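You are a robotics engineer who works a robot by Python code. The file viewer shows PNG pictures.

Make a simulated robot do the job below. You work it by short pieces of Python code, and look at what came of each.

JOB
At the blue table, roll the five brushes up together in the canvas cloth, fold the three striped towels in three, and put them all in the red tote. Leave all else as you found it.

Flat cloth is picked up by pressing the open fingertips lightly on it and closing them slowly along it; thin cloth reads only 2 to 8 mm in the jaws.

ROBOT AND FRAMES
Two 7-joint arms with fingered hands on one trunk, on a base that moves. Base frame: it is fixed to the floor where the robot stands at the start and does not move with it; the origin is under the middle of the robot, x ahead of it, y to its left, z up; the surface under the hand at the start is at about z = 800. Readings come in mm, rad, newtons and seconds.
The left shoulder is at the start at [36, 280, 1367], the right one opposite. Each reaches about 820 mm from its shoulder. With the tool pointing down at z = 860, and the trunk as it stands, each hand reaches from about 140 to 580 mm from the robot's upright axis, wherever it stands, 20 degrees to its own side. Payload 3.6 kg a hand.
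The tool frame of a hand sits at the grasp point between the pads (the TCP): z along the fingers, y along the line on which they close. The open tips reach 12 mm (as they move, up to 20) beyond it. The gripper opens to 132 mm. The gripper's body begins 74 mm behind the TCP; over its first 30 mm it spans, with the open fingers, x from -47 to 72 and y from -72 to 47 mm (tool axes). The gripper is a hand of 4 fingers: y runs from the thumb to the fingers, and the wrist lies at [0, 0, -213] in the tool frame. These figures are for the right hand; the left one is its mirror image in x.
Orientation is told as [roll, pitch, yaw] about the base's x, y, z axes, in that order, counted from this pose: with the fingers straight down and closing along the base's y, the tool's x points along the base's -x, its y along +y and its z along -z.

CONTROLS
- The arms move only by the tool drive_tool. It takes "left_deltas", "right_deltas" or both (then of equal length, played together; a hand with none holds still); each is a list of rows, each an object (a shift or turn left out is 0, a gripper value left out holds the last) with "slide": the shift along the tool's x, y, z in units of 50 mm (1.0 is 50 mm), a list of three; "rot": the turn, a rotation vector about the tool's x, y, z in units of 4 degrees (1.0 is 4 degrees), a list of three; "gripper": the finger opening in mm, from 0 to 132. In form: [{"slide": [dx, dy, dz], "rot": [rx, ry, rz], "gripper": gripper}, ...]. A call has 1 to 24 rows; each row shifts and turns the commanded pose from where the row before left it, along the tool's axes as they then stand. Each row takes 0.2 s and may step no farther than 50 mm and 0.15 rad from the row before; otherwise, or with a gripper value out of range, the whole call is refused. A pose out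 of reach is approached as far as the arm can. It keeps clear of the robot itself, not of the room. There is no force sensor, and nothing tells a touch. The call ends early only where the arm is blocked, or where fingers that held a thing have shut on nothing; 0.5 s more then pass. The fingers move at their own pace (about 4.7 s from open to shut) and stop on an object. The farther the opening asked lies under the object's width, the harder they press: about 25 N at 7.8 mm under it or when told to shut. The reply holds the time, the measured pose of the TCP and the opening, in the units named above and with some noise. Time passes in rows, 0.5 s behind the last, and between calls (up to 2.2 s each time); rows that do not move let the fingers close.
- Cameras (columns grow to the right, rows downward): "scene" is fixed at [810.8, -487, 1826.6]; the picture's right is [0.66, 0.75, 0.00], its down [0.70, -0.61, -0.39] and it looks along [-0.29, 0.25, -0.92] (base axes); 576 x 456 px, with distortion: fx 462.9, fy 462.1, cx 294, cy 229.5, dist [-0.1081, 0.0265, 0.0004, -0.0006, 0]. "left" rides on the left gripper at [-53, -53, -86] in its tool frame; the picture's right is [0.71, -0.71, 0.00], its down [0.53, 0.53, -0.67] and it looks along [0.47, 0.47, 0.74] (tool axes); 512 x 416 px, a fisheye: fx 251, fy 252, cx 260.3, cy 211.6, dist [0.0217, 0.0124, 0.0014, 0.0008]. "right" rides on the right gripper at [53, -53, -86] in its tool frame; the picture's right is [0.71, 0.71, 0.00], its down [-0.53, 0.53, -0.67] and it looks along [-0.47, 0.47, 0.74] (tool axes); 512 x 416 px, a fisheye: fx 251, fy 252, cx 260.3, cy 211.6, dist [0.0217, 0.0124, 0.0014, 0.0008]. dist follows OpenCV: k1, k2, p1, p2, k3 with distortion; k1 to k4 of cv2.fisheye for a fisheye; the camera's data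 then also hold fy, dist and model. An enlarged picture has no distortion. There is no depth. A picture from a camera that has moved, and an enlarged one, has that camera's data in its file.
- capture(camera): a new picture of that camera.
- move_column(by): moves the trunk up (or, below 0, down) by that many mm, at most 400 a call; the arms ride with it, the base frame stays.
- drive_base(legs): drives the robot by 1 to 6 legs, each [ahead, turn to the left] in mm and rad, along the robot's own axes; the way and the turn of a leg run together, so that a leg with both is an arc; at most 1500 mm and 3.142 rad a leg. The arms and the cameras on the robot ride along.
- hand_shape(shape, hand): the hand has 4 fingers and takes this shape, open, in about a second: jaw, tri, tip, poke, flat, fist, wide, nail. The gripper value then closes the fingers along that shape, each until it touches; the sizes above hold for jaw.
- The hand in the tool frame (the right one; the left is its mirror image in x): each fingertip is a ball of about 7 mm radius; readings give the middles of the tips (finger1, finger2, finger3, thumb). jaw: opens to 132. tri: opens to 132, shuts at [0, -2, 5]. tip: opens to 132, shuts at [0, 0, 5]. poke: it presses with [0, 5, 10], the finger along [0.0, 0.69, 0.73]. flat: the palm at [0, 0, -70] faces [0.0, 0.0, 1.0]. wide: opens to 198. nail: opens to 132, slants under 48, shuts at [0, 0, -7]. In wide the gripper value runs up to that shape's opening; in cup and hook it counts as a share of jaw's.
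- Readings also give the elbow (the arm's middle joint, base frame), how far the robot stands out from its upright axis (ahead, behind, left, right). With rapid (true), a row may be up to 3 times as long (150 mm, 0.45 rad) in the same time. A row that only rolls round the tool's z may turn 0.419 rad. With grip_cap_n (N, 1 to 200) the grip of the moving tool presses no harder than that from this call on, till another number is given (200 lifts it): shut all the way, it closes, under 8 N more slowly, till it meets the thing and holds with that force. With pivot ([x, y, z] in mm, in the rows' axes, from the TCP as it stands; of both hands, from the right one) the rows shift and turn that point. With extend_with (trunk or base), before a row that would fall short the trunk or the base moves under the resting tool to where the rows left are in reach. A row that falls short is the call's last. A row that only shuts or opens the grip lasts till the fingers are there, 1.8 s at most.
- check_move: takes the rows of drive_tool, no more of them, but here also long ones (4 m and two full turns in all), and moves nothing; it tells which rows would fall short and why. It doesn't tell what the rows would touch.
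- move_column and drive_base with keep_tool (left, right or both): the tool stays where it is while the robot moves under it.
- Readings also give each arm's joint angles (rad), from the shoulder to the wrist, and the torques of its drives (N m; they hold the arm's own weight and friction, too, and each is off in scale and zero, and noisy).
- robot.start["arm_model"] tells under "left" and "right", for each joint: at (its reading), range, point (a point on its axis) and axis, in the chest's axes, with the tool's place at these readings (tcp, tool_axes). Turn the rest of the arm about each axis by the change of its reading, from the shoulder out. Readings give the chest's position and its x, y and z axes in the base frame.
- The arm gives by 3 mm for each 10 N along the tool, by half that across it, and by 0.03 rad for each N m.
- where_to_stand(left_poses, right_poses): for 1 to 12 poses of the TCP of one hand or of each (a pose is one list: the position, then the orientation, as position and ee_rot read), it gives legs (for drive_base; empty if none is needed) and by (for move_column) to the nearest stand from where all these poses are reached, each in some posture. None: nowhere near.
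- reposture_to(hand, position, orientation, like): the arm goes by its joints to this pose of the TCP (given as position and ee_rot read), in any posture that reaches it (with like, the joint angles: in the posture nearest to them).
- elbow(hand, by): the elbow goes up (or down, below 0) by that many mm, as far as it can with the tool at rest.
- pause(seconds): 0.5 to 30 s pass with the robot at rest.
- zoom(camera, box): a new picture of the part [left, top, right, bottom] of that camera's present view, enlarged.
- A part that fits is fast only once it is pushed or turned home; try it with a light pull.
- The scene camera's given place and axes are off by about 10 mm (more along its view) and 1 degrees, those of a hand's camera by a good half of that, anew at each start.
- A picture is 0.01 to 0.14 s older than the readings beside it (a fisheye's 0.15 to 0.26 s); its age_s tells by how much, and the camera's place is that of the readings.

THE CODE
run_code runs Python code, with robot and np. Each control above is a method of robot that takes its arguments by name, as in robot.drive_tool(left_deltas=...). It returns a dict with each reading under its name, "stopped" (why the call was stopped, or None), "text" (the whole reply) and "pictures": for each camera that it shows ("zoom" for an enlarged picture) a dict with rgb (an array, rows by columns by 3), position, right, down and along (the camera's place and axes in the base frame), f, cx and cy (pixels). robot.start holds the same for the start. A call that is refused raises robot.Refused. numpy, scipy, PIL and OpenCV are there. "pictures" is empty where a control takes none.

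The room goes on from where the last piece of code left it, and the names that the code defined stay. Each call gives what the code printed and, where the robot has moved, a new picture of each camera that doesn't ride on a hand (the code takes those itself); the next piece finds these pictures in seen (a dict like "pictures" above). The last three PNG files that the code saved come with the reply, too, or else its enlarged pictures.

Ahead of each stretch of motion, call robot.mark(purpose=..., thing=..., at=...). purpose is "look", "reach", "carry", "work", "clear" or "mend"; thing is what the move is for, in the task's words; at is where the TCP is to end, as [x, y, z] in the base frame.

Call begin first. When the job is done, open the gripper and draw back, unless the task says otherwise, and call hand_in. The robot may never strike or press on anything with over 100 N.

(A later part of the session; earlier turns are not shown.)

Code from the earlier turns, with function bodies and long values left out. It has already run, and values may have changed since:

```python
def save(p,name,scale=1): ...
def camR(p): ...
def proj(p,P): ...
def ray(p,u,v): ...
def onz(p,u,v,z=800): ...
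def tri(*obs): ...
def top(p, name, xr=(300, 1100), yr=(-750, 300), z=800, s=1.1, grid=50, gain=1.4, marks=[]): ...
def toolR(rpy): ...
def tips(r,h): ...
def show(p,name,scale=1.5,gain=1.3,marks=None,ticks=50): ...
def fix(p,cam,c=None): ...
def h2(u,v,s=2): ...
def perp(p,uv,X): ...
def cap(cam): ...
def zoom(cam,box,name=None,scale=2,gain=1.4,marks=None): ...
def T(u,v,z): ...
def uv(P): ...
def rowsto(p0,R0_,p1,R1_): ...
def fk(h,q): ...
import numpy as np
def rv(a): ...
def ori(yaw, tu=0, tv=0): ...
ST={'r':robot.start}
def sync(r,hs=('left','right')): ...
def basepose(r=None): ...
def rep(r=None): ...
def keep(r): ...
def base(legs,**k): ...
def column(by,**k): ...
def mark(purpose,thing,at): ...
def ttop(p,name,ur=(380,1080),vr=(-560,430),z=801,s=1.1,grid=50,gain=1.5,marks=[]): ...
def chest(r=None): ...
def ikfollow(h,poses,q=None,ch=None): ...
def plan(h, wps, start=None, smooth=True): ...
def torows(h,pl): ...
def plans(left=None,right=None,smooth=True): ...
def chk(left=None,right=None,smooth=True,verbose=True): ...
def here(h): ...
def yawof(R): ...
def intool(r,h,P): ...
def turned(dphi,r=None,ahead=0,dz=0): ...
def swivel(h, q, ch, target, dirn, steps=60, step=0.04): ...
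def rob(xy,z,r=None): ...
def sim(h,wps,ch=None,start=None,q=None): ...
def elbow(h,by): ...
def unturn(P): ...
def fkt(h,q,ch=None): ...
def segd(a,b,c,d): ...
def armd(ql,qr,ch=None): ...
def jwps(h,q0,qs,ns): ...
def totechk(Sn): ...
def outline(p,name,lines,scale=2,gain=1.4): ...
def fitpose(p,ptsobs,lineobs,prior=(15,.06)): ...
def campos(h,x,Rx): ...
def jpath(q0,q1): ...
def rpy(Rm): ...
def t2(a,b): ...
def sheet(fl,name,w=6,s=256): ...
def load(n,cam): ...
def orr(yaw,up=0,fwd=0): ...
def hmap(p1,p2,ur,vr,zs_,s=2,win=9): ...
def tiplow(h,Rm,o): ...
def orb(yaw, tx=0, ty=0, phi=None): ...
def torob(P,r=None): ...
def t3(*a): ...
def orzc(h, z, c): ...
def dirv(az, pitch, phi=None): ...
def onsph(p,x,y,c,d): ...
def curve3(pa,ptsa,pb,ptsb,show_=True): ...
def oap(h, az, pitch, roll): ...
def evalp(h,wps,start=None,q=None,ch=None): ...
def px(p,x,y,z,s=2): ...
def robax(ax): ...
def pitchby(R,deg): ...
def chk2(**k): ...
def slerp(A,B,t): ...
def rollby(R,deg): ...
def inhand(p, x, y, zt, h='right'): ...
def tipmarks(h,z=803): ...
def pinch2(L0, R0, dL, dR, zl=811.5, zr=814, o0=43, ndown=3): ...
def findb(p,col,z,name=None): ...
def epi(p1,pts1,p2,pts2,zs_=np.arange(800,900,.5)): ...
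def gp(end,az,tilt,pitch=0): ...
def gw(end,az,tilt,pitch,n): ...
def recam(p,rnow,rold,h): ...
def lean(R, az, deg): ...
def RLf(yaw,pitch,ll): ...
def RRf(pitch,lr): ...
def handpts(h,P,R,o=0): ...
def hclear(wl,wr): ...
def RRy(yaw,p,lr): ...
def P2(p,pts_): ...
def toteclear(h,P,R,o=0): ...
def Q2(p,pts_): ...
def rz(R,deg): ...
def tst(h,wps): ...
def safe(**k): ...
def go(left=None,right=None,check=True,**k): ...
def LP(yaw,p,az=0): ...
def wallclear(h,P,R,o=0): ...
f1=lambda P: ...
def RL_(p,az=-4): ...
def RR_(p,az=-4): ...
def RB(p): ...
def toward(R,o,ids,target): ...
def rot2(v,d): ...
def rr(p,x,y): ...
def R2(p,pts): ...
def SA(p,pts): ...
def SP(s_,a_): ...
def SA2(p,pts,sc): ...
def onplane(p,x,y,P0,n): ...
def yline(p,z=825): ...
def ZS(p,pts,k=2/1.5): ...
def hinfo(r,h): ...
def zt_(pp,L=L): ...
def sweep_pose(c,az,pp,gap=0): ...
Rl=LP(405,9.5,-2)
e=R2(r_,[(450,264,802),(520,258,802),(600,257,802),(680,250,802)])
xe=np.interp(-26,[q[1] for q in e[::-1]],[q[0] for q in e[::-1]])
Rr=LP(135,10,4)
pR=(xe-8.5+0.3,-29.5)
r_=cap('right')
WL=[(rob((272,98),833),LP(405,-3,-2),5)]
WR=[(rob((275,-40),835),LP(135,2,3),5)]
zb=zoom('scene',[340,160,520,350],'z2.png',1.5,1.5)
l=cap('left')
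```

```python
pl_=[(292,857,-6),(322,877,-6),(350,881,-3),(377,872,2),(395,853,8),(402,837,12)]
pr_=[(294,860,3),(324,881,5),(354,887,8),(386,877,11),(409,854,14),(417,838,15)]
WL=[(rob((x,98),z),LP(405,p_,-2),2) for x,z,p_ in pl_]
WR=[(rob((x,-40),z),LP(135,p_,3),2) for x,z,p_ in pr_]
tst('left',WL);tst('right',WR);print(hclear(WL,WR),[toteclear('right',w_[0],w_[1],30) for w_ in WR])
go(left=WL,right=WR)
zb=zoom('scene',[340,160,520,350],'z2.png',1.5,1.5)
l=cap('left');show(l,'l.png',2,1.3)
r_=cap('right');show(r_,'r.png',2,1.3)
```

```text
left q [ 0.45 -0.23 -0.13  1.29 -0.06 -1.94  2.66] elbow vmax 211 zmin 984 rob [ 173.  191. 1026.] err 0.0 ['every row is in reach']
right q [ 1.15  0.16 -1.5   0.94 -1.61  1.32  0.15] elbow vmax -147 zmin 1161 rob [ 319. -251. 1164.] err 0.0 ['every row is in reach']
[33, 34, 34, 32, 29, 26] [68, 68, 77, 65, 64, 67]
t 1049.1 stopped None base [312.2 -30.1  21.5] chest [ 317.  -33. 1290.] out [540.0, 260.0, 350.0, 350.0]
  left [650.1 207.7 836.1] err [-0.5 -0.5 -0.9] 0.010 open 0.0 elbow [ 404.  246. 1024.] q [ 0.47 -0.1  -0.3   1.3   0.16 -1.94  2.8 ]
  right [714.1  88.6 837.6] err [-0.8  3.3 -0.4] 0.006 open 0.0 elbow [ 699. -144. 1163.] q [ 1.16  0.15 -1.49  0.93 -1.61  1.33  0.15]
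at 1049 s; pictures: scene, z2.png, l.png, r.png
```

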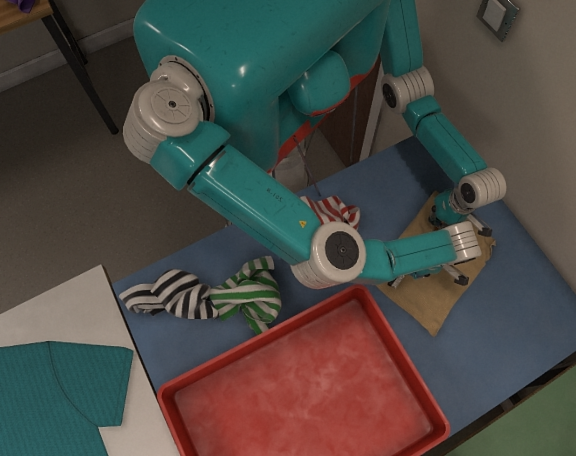

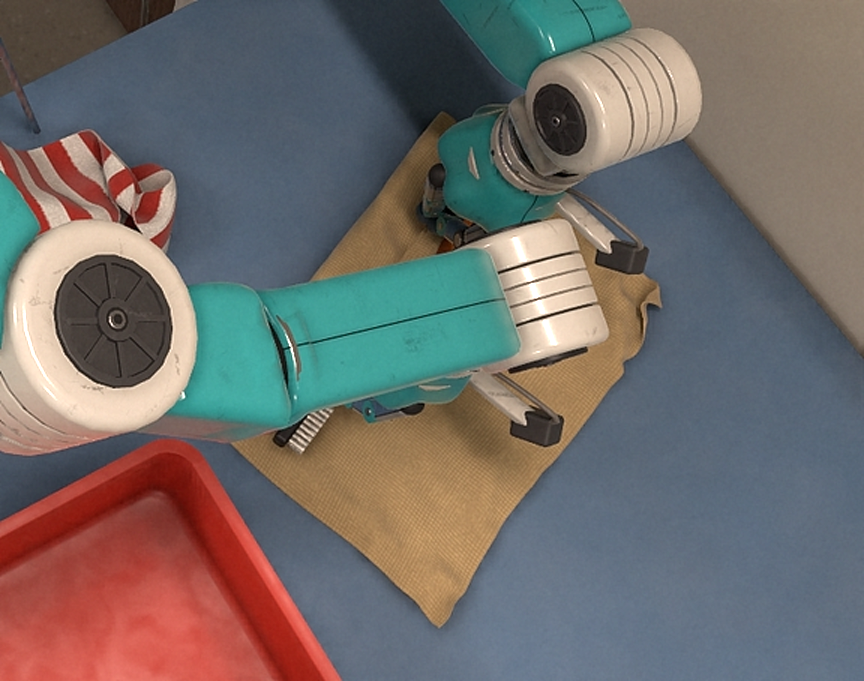

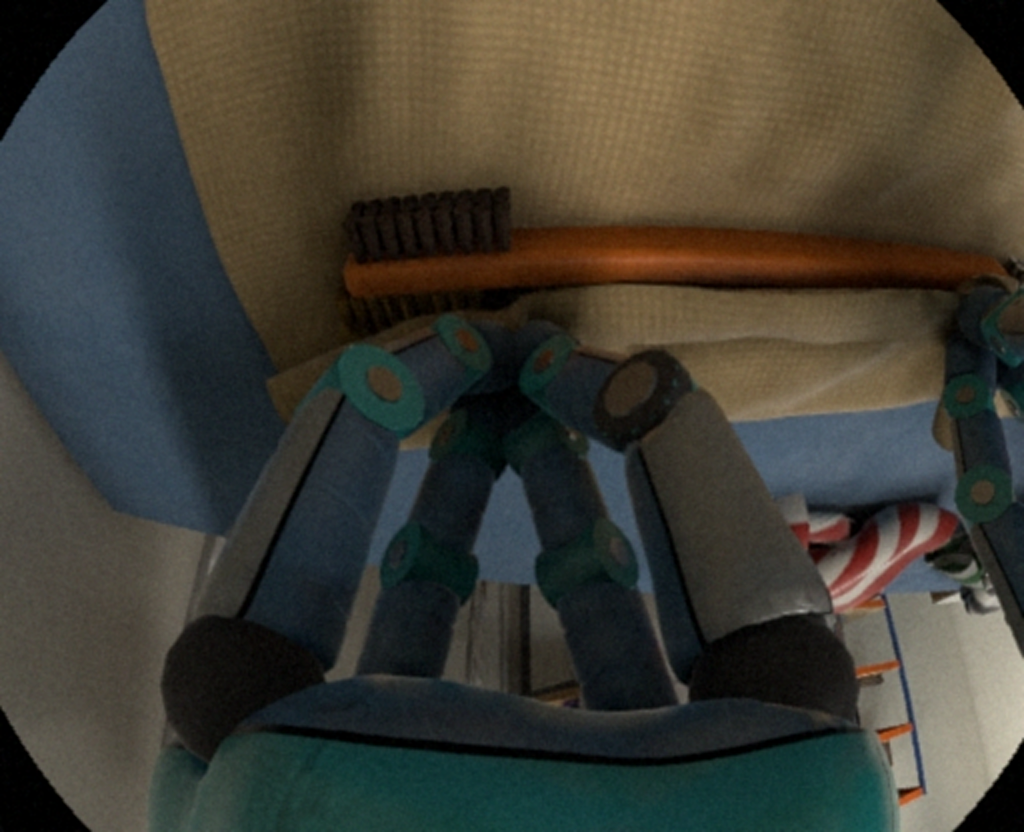

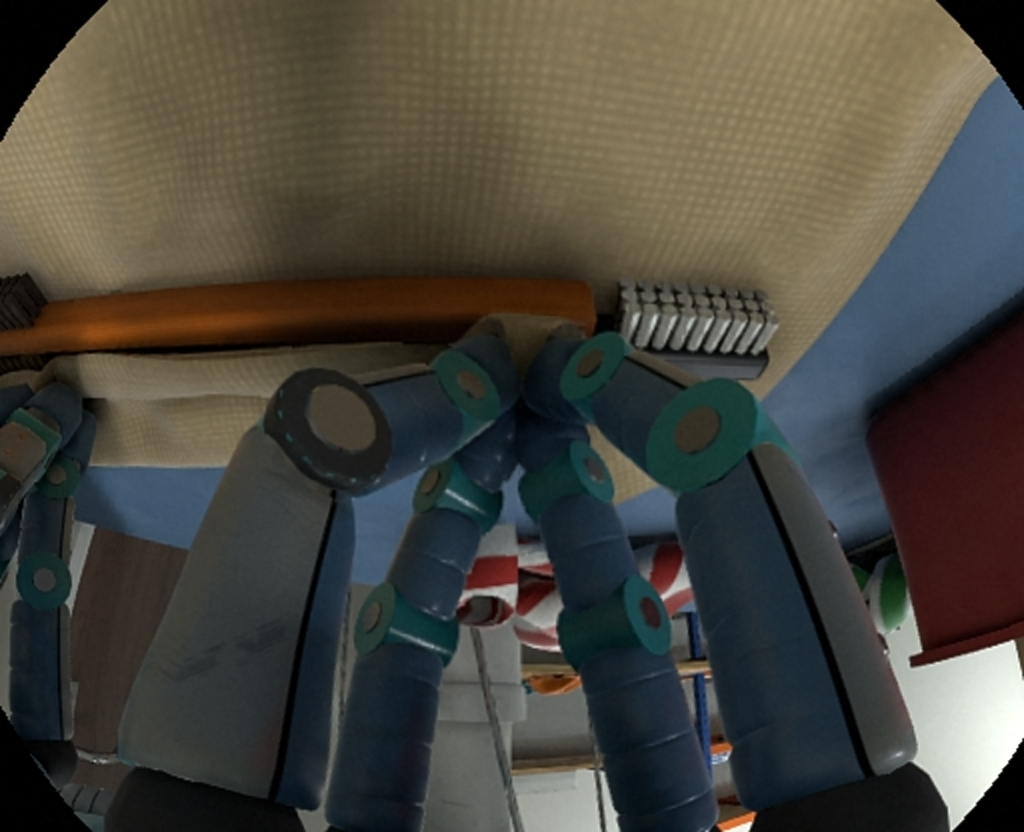

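```python
mark('clear','canvas cloth',rob((417,-40),838))
go(left=[(None,None,1,34)],right=[(None,None,1,34)],check=False)
l=cap('left');show(l,'l.png',2,1.5)
r_=cap('right');show(r_,'r.png',2,1.5)
```

```text
t 1050.3 stopped None base [312.2 -30.1  21.5] chest [ 317.  -33. 1289.] out [540.0, 260.0, 350.0, 350.0]
  left [650.2 207.8 836.1] err [-0.4 -0.5 -0.9] 0.010 open 33.1 elbow [ 404.  246. 1024.] q [ 0.47 -0.1  -0.3   1.3   0.16 -1.94  2.8 ]
  right [714.7  89.1 838. ] err [-0.2  3.7  0. ] 0.006 open 35.3 elbow [ 699. -144. 1164.] q [ 1.16  0.14 -1.49  0.93 -1.61  1.33  0.15]
at 1050 s; pictures: scene, l.png, r.png
```

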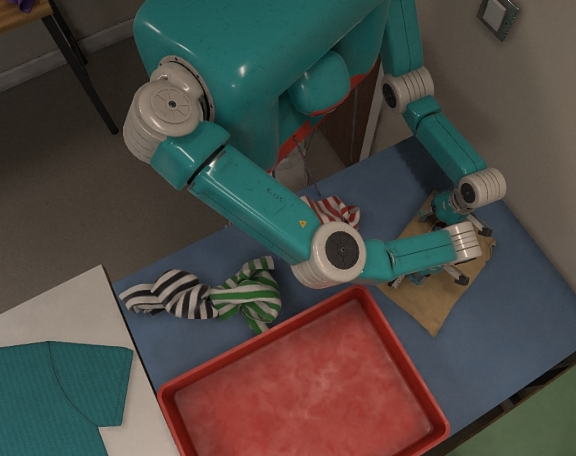

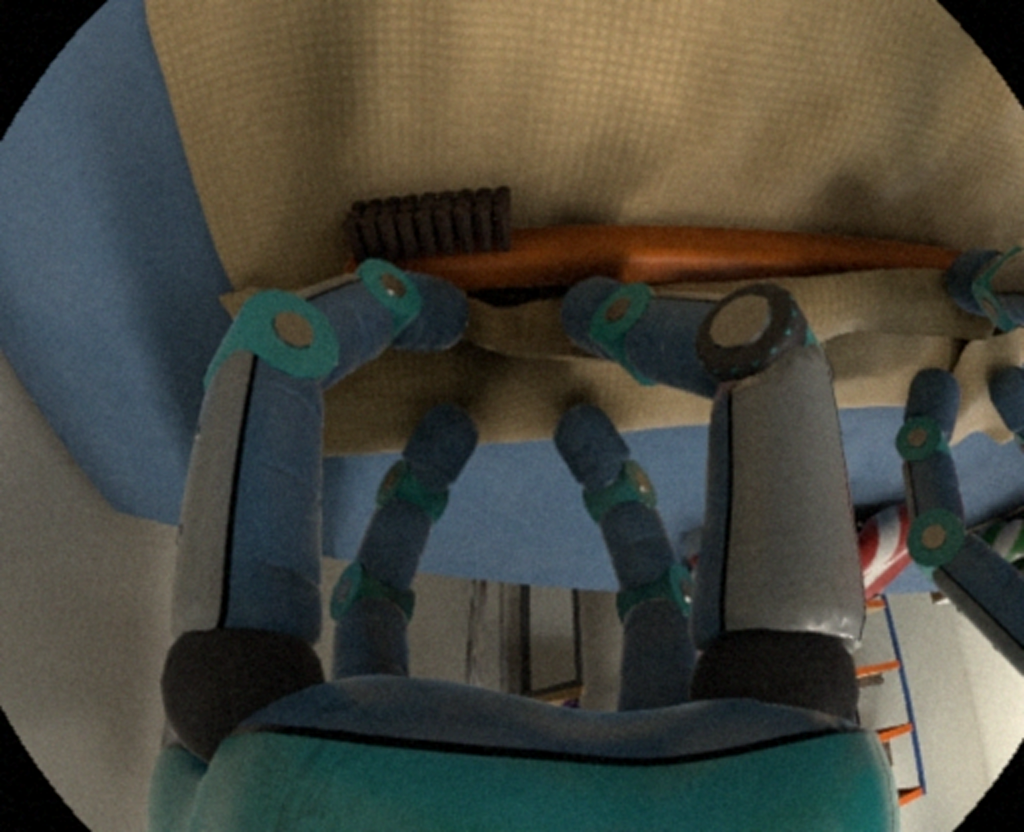

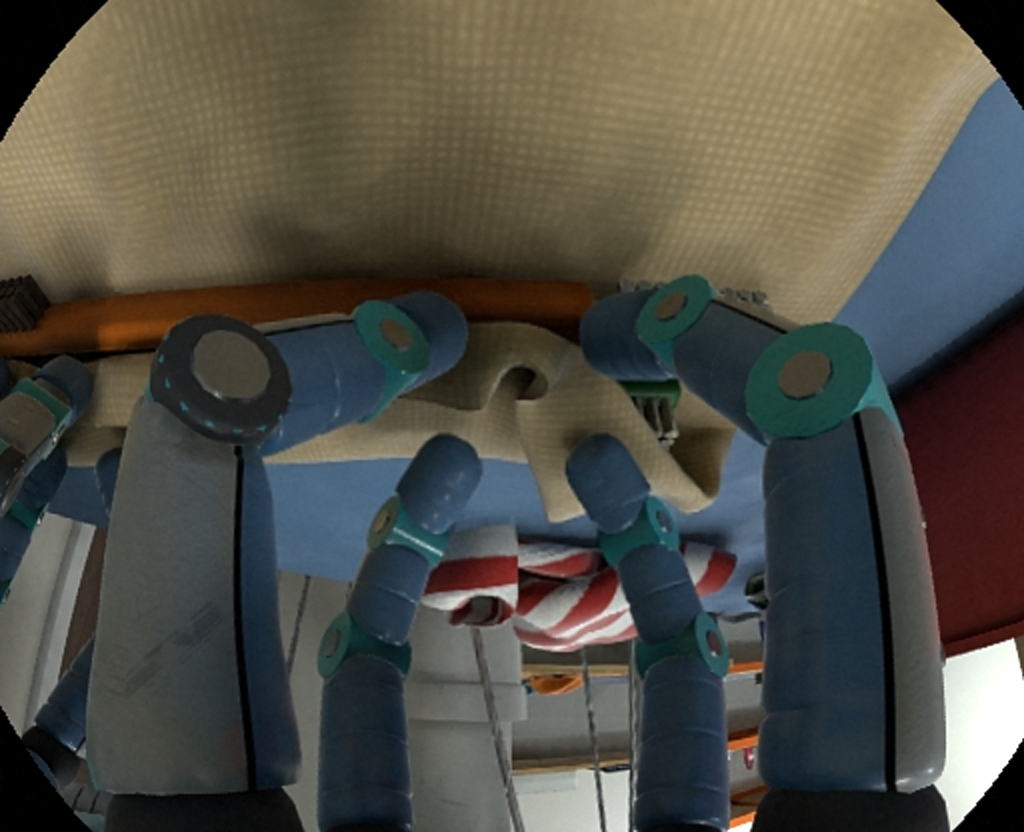

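```python
zr1=zoom('right',[200,130,400,290],'z1.png',2,1.7)
zl1=zoom('left',[400,110,512,250],'z2.png',1.6,1.7)
zb=zoom('scene',[350,220,450,320],'z3.png',1.3,1.5)
```

```text
at 1050 s; pictures: z1.png, z2.png, z3.png
```

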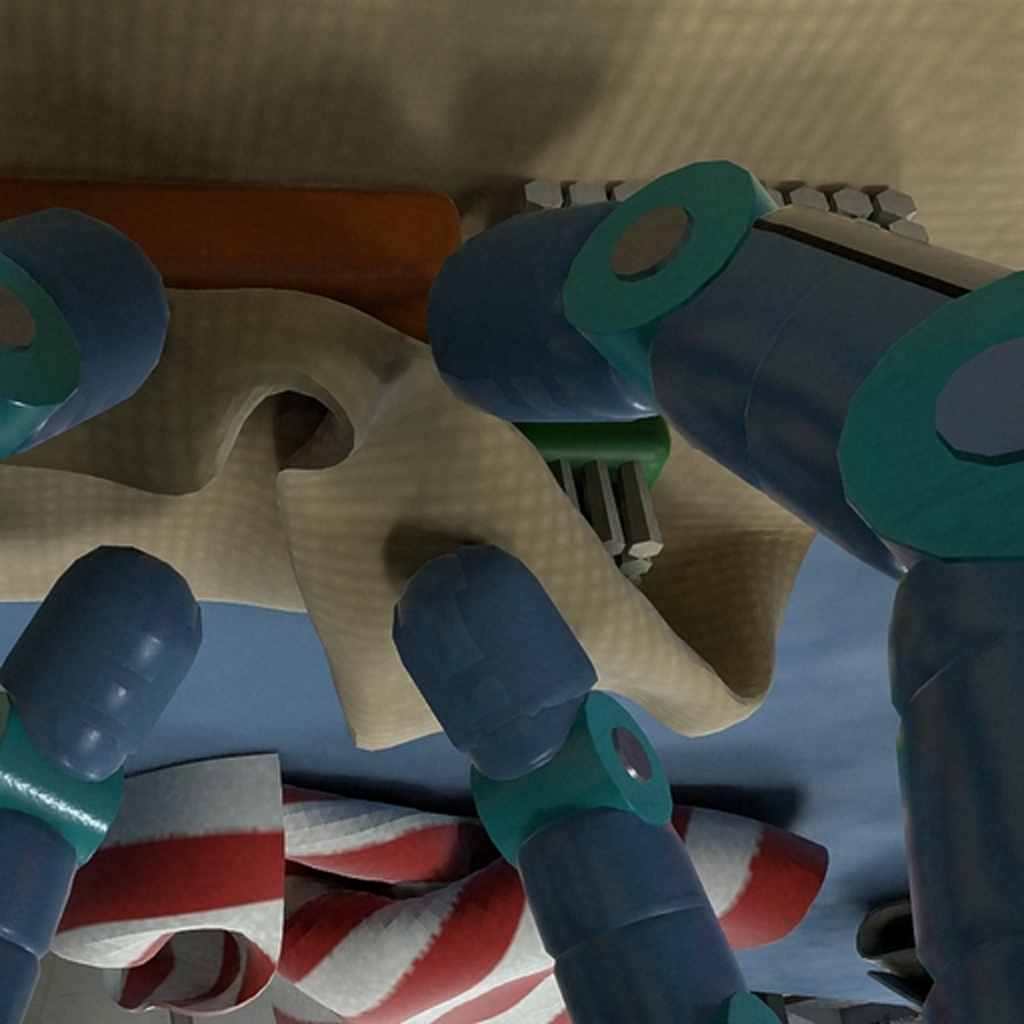

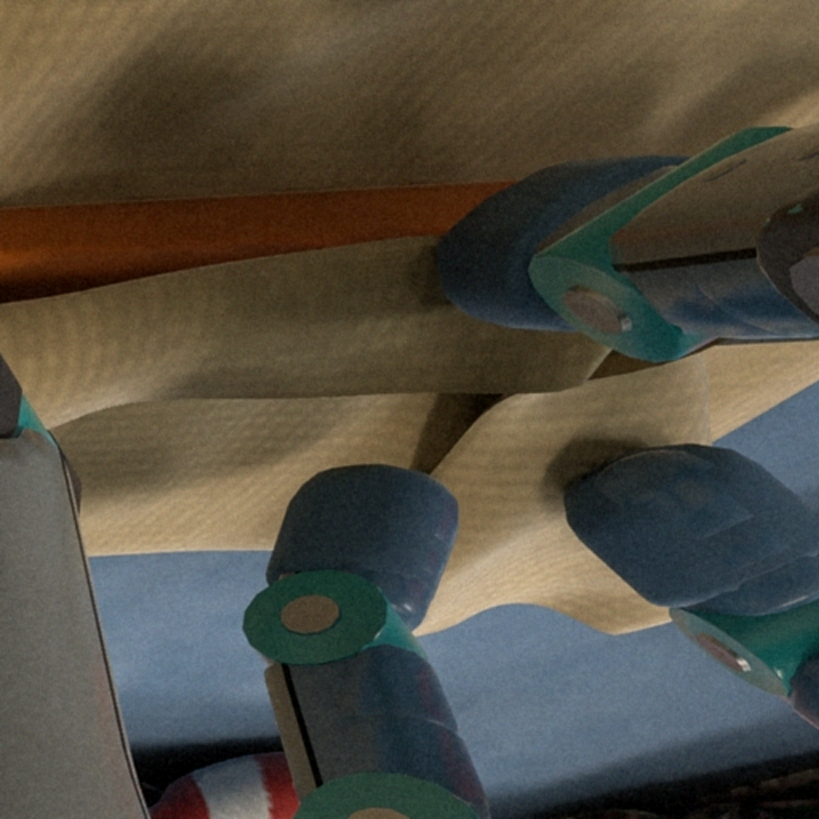

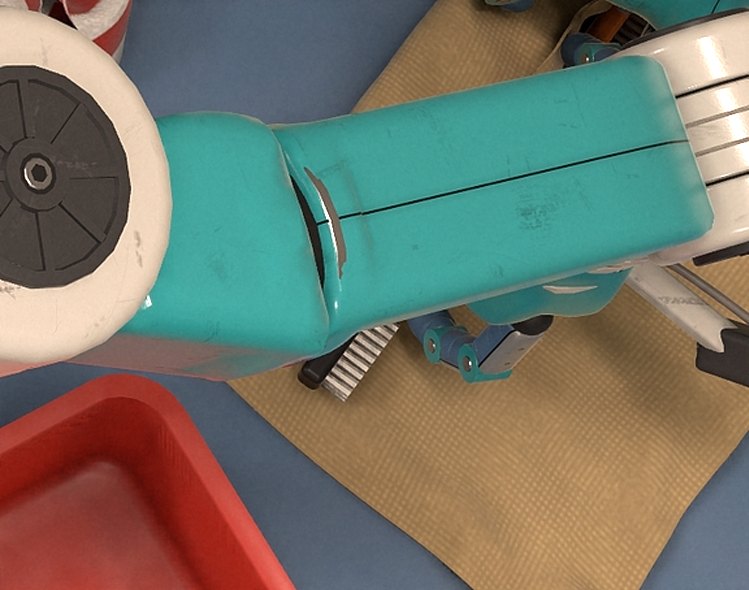

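```python
k=2/1.6
A_=t3((zr1,360,748),(zl1,415*k,635*k))
F_=t3((zr1,690,736),(zl1,615*k,635*k))
E_=t3((zr1,282,472),(zl1,505*k,395*k))
E2=t3((zr1,190,494),(zl1,585*k,388*k))
print(R2(zr1,[(360,748,825),(360,748,835),(360,748,845),(690,736,825),(690,736,835),(813,535,803),(430,345,825),(100,602,815),(650,545,824),(668,440,811),(930,240,815)]))
print([np.round(torob(t)) for t in tips(ST['r'],'right')])
```

```text
uv [672.  62. 836.] rob [369. -46. 836.] [1.9, 1.9]
uv [678.  13. 829.] rob [356. -93. 829.] [1.6, 1.6]
uv [703.  86. 822.] rob [406. -35. 822.] [1.0, 1.0]
uv [710.  98. 833.] rob [417. -27. 833.] [0.8, 0.8]
[array([336.1, -50.8]), array([361.5, -47.6]), array([386.9, -44.4]), array([343.1, -99. ]), array([367.4, -88.2]), array([ 364.6, -113.4]), array([426.8, -46.6]), array([361.7, -13.2]), array([394.5, -76.2]), array([396.4, -80. ]), array([431.5, -90.5])]
[array([433., -52., 829.]), array([401., -54., 838.]), array([401., -21., 837.]), array([433., -18., 829.])]
at 1050 s; pictures: none, as the robot has not moved
```

```python
Rsc=lean(orb(135),135,35)
def scoop(b,o=70,R=None):
    R=Rsc if R is None else R
    r0=(o+14)/2
    c=[R@np.array(t) for t in ([r0,0,5],[0,r0,5],[-r0,0,5],[0,-r0,5])];lo=min(c,key=lambda q:q[2])
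    P_=T(*rob(b[:2],b[2]+2.5))-lo
    return tuple(uv(P_))
WR=[(rob((412,-42),858),LP(135,8,3),2,70),(rob((385,-42),872),slerp(LP(135,8,3),Rsc,.6),4),(scoop((347,-25,836)),Rsc,4)]
WL=[(rob((403,98),836),LP(405,-2,-2),2),(rob((447,97),836.5),LP(405,-8,-2),4),(rob((545,95),850),LP(405,-12,-2),4,40)]
path=[(349,-27,826),(366,-44,826),(378,-56,833),(395,-73,838),(415,-96,838),(436,-112,837)]
WS=[(scoop(b),Rsc,2) for b in path]
print(hclear(WL,WR),chk2(left=WL,right=WR));tst('right',WR+WS);print([toteclear('right',w_[0],w_[1],70) for w_ in WS],[wallclear('right',w_[0],w_[1],70)[1] for w_ in WS],hclear([WL[-1]]*6,WS))
```

```text
[38, 7, 88] ['every row is in reach']
right q [ 1.34  0.28 -1.89  1.47 -2.21  1.41  0.95] elbow vmax -103 zmin 1172 rob [ 341. -276. 1217.] err 0.0 ['every row is in reach']
[66, 44, 30, 14, -2, -9] [20, 20, 26, 32, 32, 30] [86, 86, 89, 90, 88, 84]
at 1050 s; pictures: scene
```

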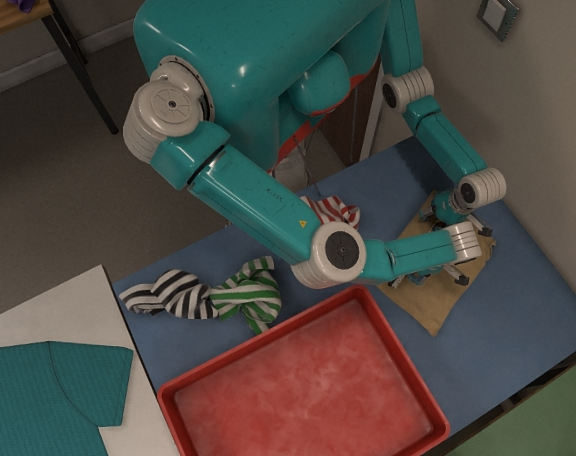

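```python
WL=[(rob((403,98),836),LP(405,-2,-2),2),(rob((447,97),836.5),LP(405,-8,-2),4),(rob((505,96),850),LP(405,-11,-2),3,40),(rob((545,95),850),LP(405,-13,-2),4)]
WR=[(rob((412,-44),860),LP(135,10,3),2,70),(rob((395,-46),870),LP(135,0,2),4),(rob((380,-46),872),slerp(LP(135,0,2),Rsc,.45),3),(scoop((347,-25,836)),Rsc,4)]
path=[(349,-27,826),(366,-44,826),(378,-55,833),(395,-68,838),(418,-80,839),(444,-88,838)]
WS=[(scoop(b),Rsc,2) for b in path]
print(hclear(WL,WR),[toteclear('right',w_[0],w_[1],70) for w_ in WS])
mark('work','canvas cloth (turn the folded corner over)',WS[-1][0])
go(left=WL,right=WR)
r_=cap('right');show(r_,'r.png',2,1.5)
l=cap('left');show(l,'l.png',2,1.5)
zb=zoom('scene',[340,160,520,350],'z2.png',1.5,1.5)
```

```text
[42, 40, 53, 86] [66, 44, 31, 19, 14, 16]
t 1054.1 stopped None base [312.2 -30.1  21.5] chest [ 318.  -33. 1289.] out [620.0, 260.0, 350.0, 350.0]
  left [784.2 256.1 849.3] err [-0.5 -1.6 -0.7] 0.012 open 38.9 elbow [ 449.  256. 1058.] q [ 0.66 -0.09 -0.23  1.06  0.03 -1.47  2.75]
  right [672.6  63.8 866.7] err [-0.7  2.8  0. ] 0.010 open 69.8 elbow [ 686. -104. 1188.] q [ 1.3   0.04 -1.83  1.48 -2.19  1.62  1.11]
at 1054 s; pictures: scene, r.png, l.png, z2.png
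```

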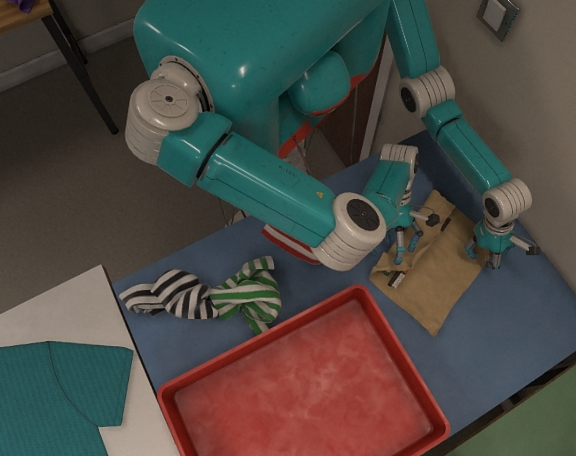

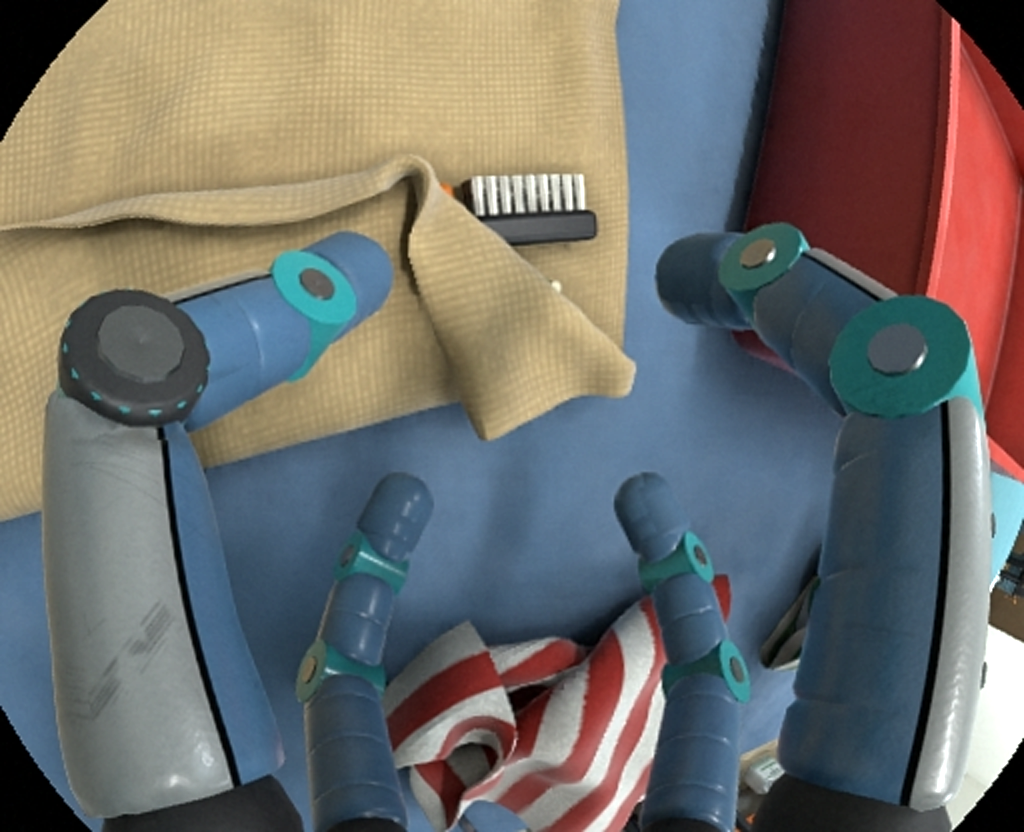

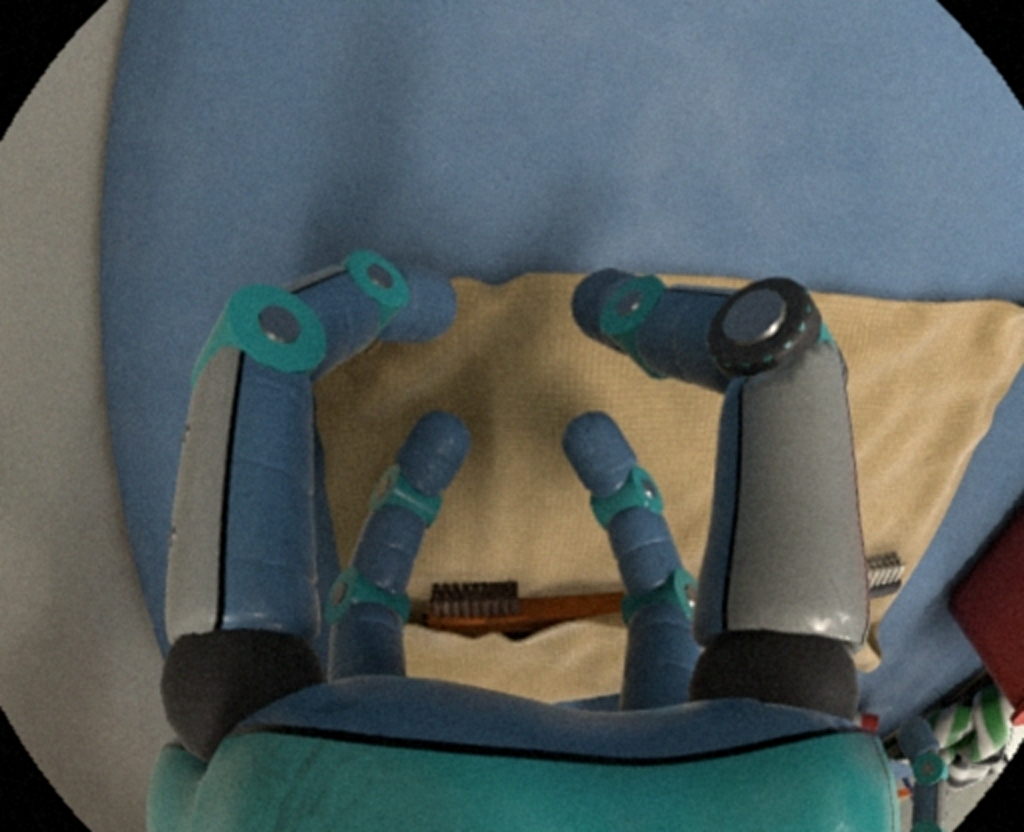

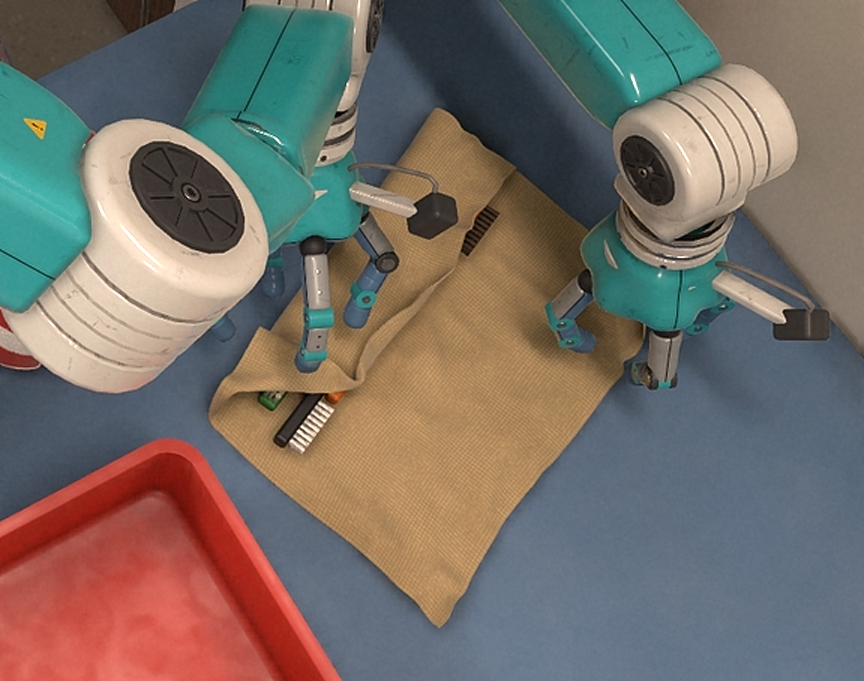

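```python
k=2/1.5
A_=t3((r_,486,440),(zb,260*k,327*k))
A2=t3((r_,486,440),(zr1,360,748))
E_=t3((r_,410,245),(zr1,282,472))
print(R2(r_,[(486,440,815),(486,440,825),(486,440,835),(460,400,815),(460,400,825),(440,405,812),(300,440,812)]))
print([np.round(torob(t)) for t in tips(ST['r'],'right')])
```

```text
uv [662.  55. 831.] rob [357. -49. 831.] [1.1, 1.1]
uv [661.  56. 833.] rob [356. -48. 833.] [0.2, 0.2]
uv [705.  86. 825.] rob [408. -36. 825.] [0.5, 0.5]
[array([349.5, -53.8]), array([353.3, -50.5]), array([357.2, -47.1]), array([363.3, -47.3]), array([366.2, -44.5]), array([362.2, -42. ]), array([360.8,  -0.5])]
[array([396., -71., 885.]), array([341., -76., 862.]), array([347., -23., 840.]), array([401., -17., 862.])]
at 1054 s; pictures: none, as the robot has not moved
```

```python
path=[(346,-27,821),(359,-45,821),(372,-56,829),(392,-69,837),(418,-80,838),(444,-88,837)]
WS=[(scoop(b),Rsc,2) for b in path]
print([toteclear('right',w_[0],w_[1],70) for w_ in WS])
go(right=WS)
r_=cap('right');show(r_,'r.png',2,1.3)
zb=zoom('scene',[340,160,520,350],'z2.png',1.5,1.5)
```

```text
[67, 45, 31, 18, 14, 16]
t 1056.9 stopped None base [312.2 -30.1  21.5] chest [ 318.  -33. 1289.] out [620.0, 260.0, 350.0, 340.0]
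  left [784.3 256.1 849.2] err [-0.4 -1.6 -0.8] 0.011 open 38.9 elbow [ 449.  256. 1058.] q [ 0.66 -0.09 -0.23  1.06  0.03 -1.47  2.75]
  right [786.3  40.3 867. ] err [-0.3  2.5 -0.7] 0.009 open 69.8 elbow [ 720. -145. 1208.] q [ 1.32  0.21 -1.84  1.37 -2.2   1.43  0.89]
at 1057 s; pictures: scene, r.png, z2.png
```

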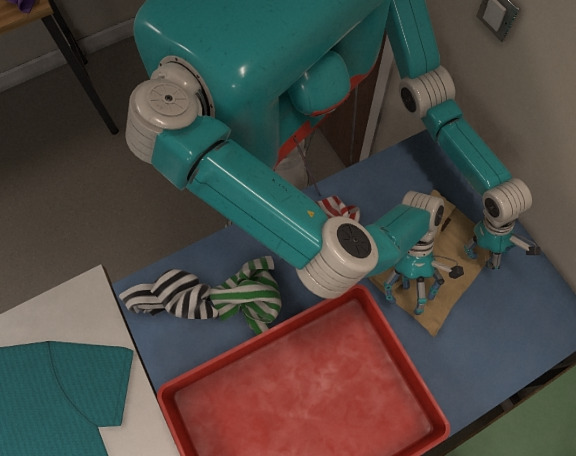

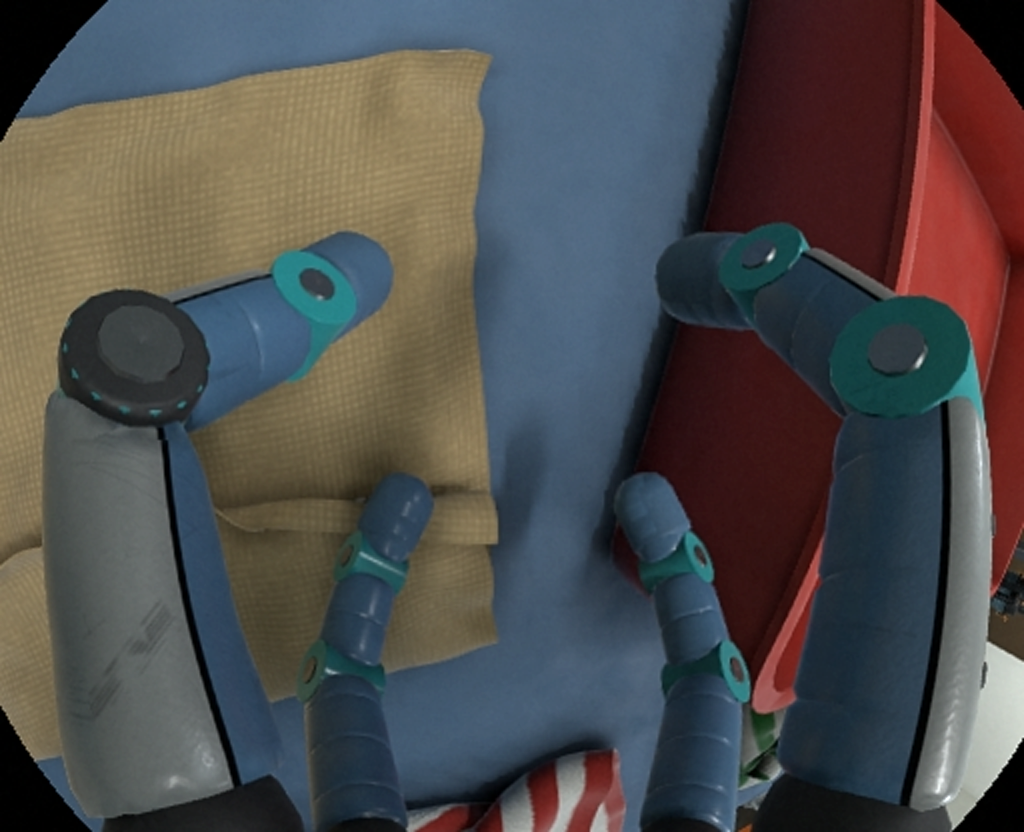

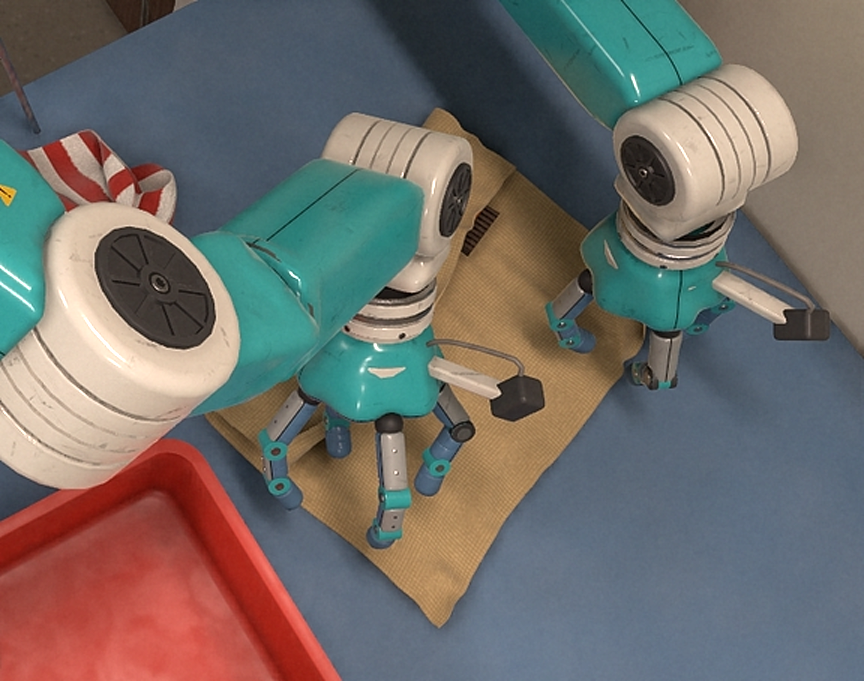

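```python
print('far edge R',R2(r_,[(492,55,802),(400,52,802),(250,78,802),(100,105,802)]),'far edge L',R2(l,[(460,279,802),(497,284,802),(530,273,802),(600,273,802),(750,280,802)]))
Rr=LP(135,-12,0)
WR=[(rob((520,-95),862),slerp(Rsc,Rr,.6),3,40),(rob((565,-78),838),Rr,3)]
WL=[(rob((556,90),844),LP(405,-12,0),3),(rob((565,86),836),LP(405,-11,0),3)]
tst('right',WR+[(rob((567,-78),817.5),Rr,2)]);tst('left',WL+[(rob((567,86),816),LP(405,-11,0),2)])
mark('reach','far edge of the canvas cloth',rob((567,-78),817.5))
go(left=WL,right=WR)
r_=cap('right');show(r_,'r.png',2,1.3)
l=cap('left');show(l,'l.png',2,1.3)
zb=zoom('scene',[340,160,520,350],'z2.png',1.5,1.5)
```

```text
far edge R [array([ 566.5, -135.9]), array([ 566.5, -106.6]), array([561.3, -62.7]), array([561.5, -19. ])] far edge L [array([560.1, 109. ]), array([558. ,  98.3]), array([560.8,  88.5]), array([560.2,  68. ]), array([558.5,  20.2])]
right q [ 1.17  0.07 -1.56  0.56 -1.81  0.93  0.04] elbow vmax -125 zmin 1162 rob [ 314. -225. 1162.] err 0.0 ['every row is in reach']
left q [ 0.85 -0.12 -0.18  0.62  0.05 -1.24  2.8 ] elbow vmax 256 zmin 1063 rob [ 269.  197. 1099.] err 0.0 ['every row is in reach']
t 1058.7 stopped None base [312.2 -30.1  21.5] chest [ 318.  -33. 1289.] out [640.0, 260.0, 350.0, 350.0]
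  left [806.5 254.9 834.9] err [-0.2 -1.7 -1.1] 0.008 open 38.9 elbow [ 481.  253. 1087.] q [ 0.8  -0.12 -0.18  0.78  0.04 -1.35  2.79]
  right [866.  105.5 836.1] err [-0.6  1.5 -1.9] 0.007 open 39.8 elbow [ 703. -139. 1176.] q [ 1.21  0.15 -1.56  0.71 -1.83  0.98  0.12]
at 1059 s; pictures: scene, r.png, l.png, z2.png
```

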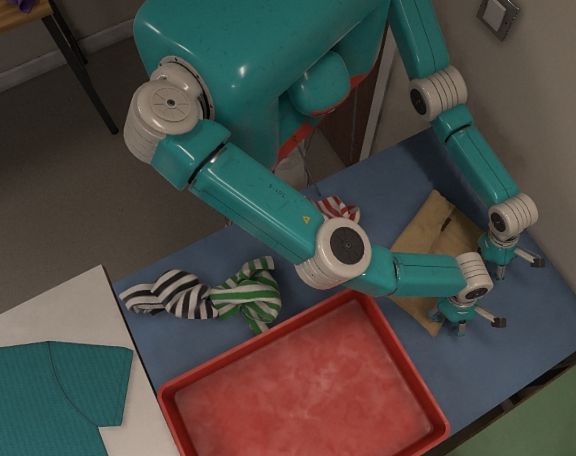

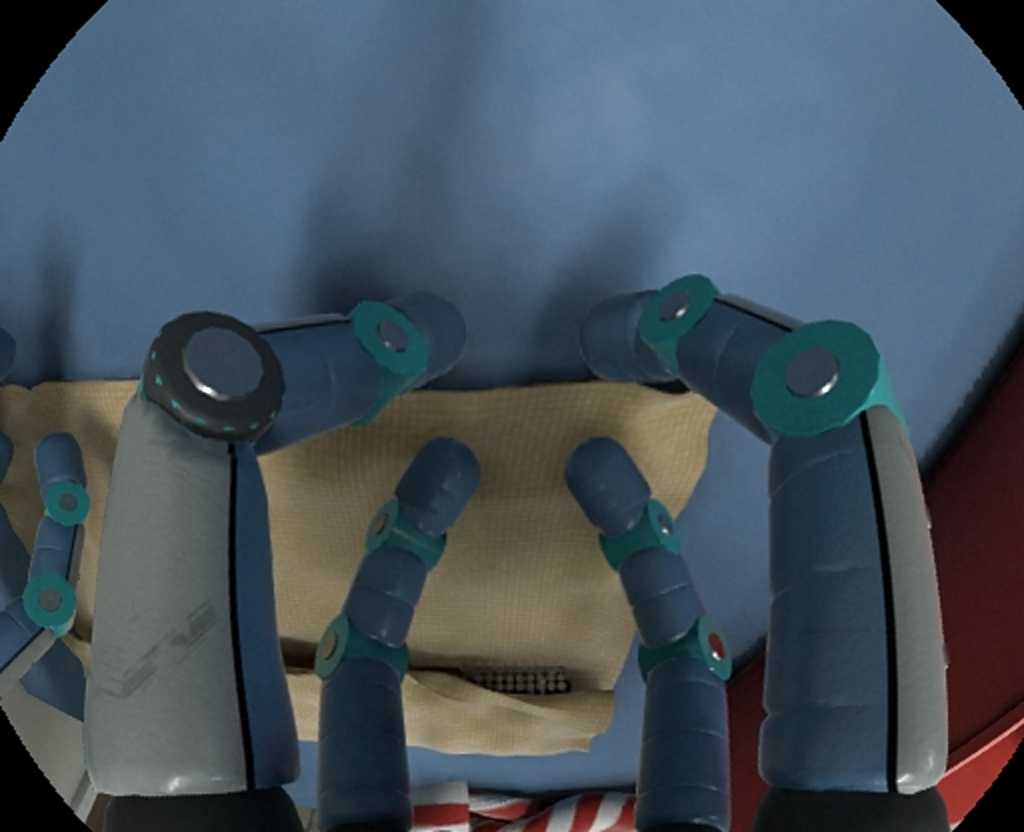

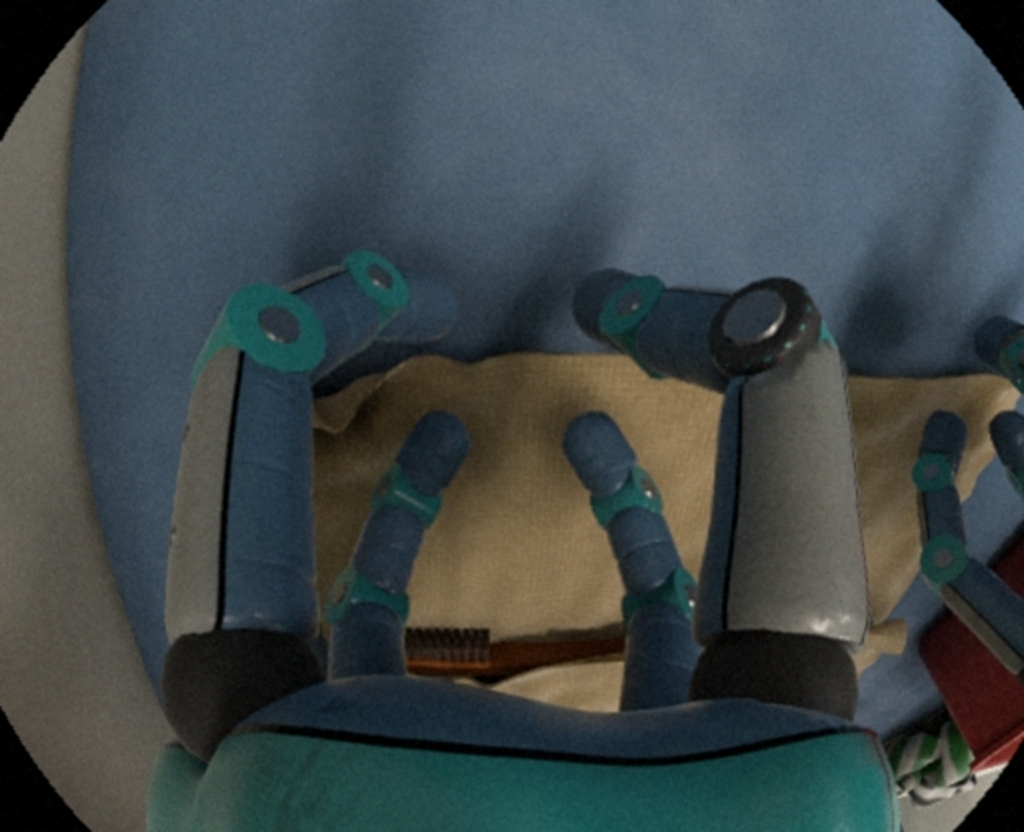

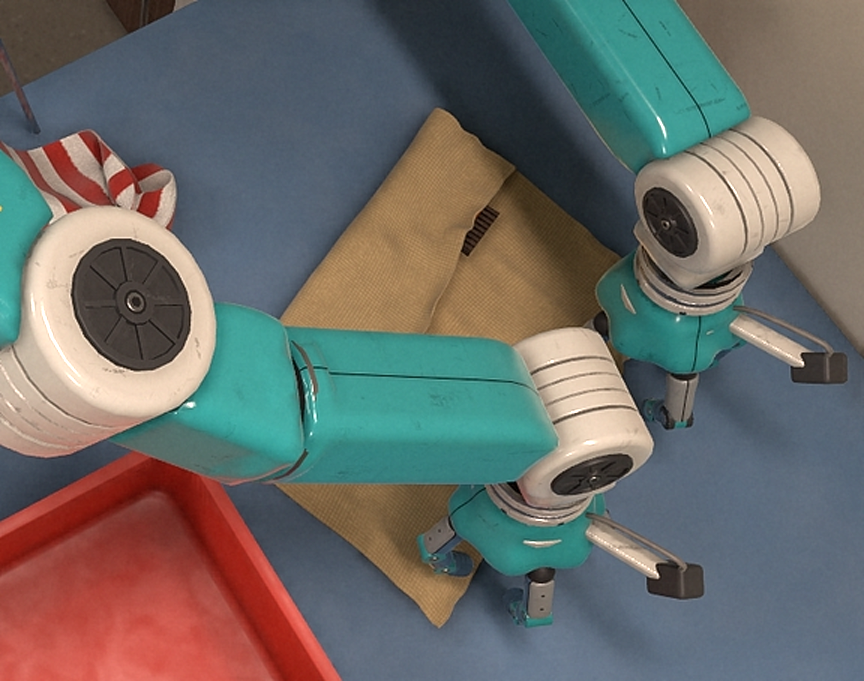

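```python
eL=R2(l,[(420,355,802.5),(470,363,802.5),(520,353,802.5),(570,355,802.5),(620,357,802.5)]);print(eL)
print('R',R2(r_,[(420,391,802.5),(520,386,802.5),(600,381,802.5),(712,402,803)]),'O far bottom',R2(l,[(560,640,803),(450,632,803)]),R2(r_,[(430,668,803),(520,668,803)]))
xe=np.mean([q[0] for q in eL[1:4]])
Rl=LP(405,-10.5,0);pL=(xe+8.0,88)
mark('reach','far edge of the canvas cloth',rob(pL,816))
go(left=[(rob(pL,825),Rl,1),(rob(pL,816),Rl,2)])
go(left=[(None,None,1,0)],grip_cap_n=7,check=False)
l=cap('left');show(l,'l.png',2,1.3)
r_=cap('right');show(r_,'r.png',2,1.3)
```

```text
[array([560.9, 111.1]), array([558.1,  97. ]), array([561.,  83.]), array([560.3,  69. ]), array([559.8,  54.8])]
R [array([556.2, -49. ]), array([557.7, -75. ]), array([559.3, -95.6]), array([ 553.8, -127.3])] O far bottom [array([429.9,  66.9]), array([435.8, 114.1])] [array([427.4, -37.8]), array([429.3, -75.8])]
t 1059.8 stopped None base [312.2 -30.1  21.5] chest [ 317.  -33. 1289.] out [650.0, 260.0, 360.0, 350.0]
  left [808.4 257.4 816.9] err [-0.1 -2.1  0.9] 0.010 open 39.2 elbow [ 491.  252. 1100.] q [ 0.85 -0.12 -0.17  0.63  0.06 -1.25  2.78]
  right [866.2 105.5 836.6] err [-0.5  1.5 -1.4] 0.007 open 39.6 elbow [ 703. -139. 1176.] q [ 1.21  0.15 -1.56  0.71 -1.83  0.98  0.13]
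t 1062.3 stopped None base [312.2 -30.1  21.5] chest [ 317.  -33. 1289.] out [650.0, 260.0, 360.0, 350.0]
  left [808.7 257.5 816.8] err [ 0.2 -2.1  0.8] 0.010 open 0.0 elbow [ 491.  252. 1100.] q [ 0.85 -0.12 -0.17  0.62  0.06 -1.25  2.78]
  right [865.8 105.6 836.6] err [-0.8  1.6 -1.4] 0.007 open 39.6 elbow [ 703. -139. 1176.] q [ 1.21  0.15 -1.56  0.71 -1.83  0.98  0.13]
at 1063 s; pictures: scene, l.png, r.png
```

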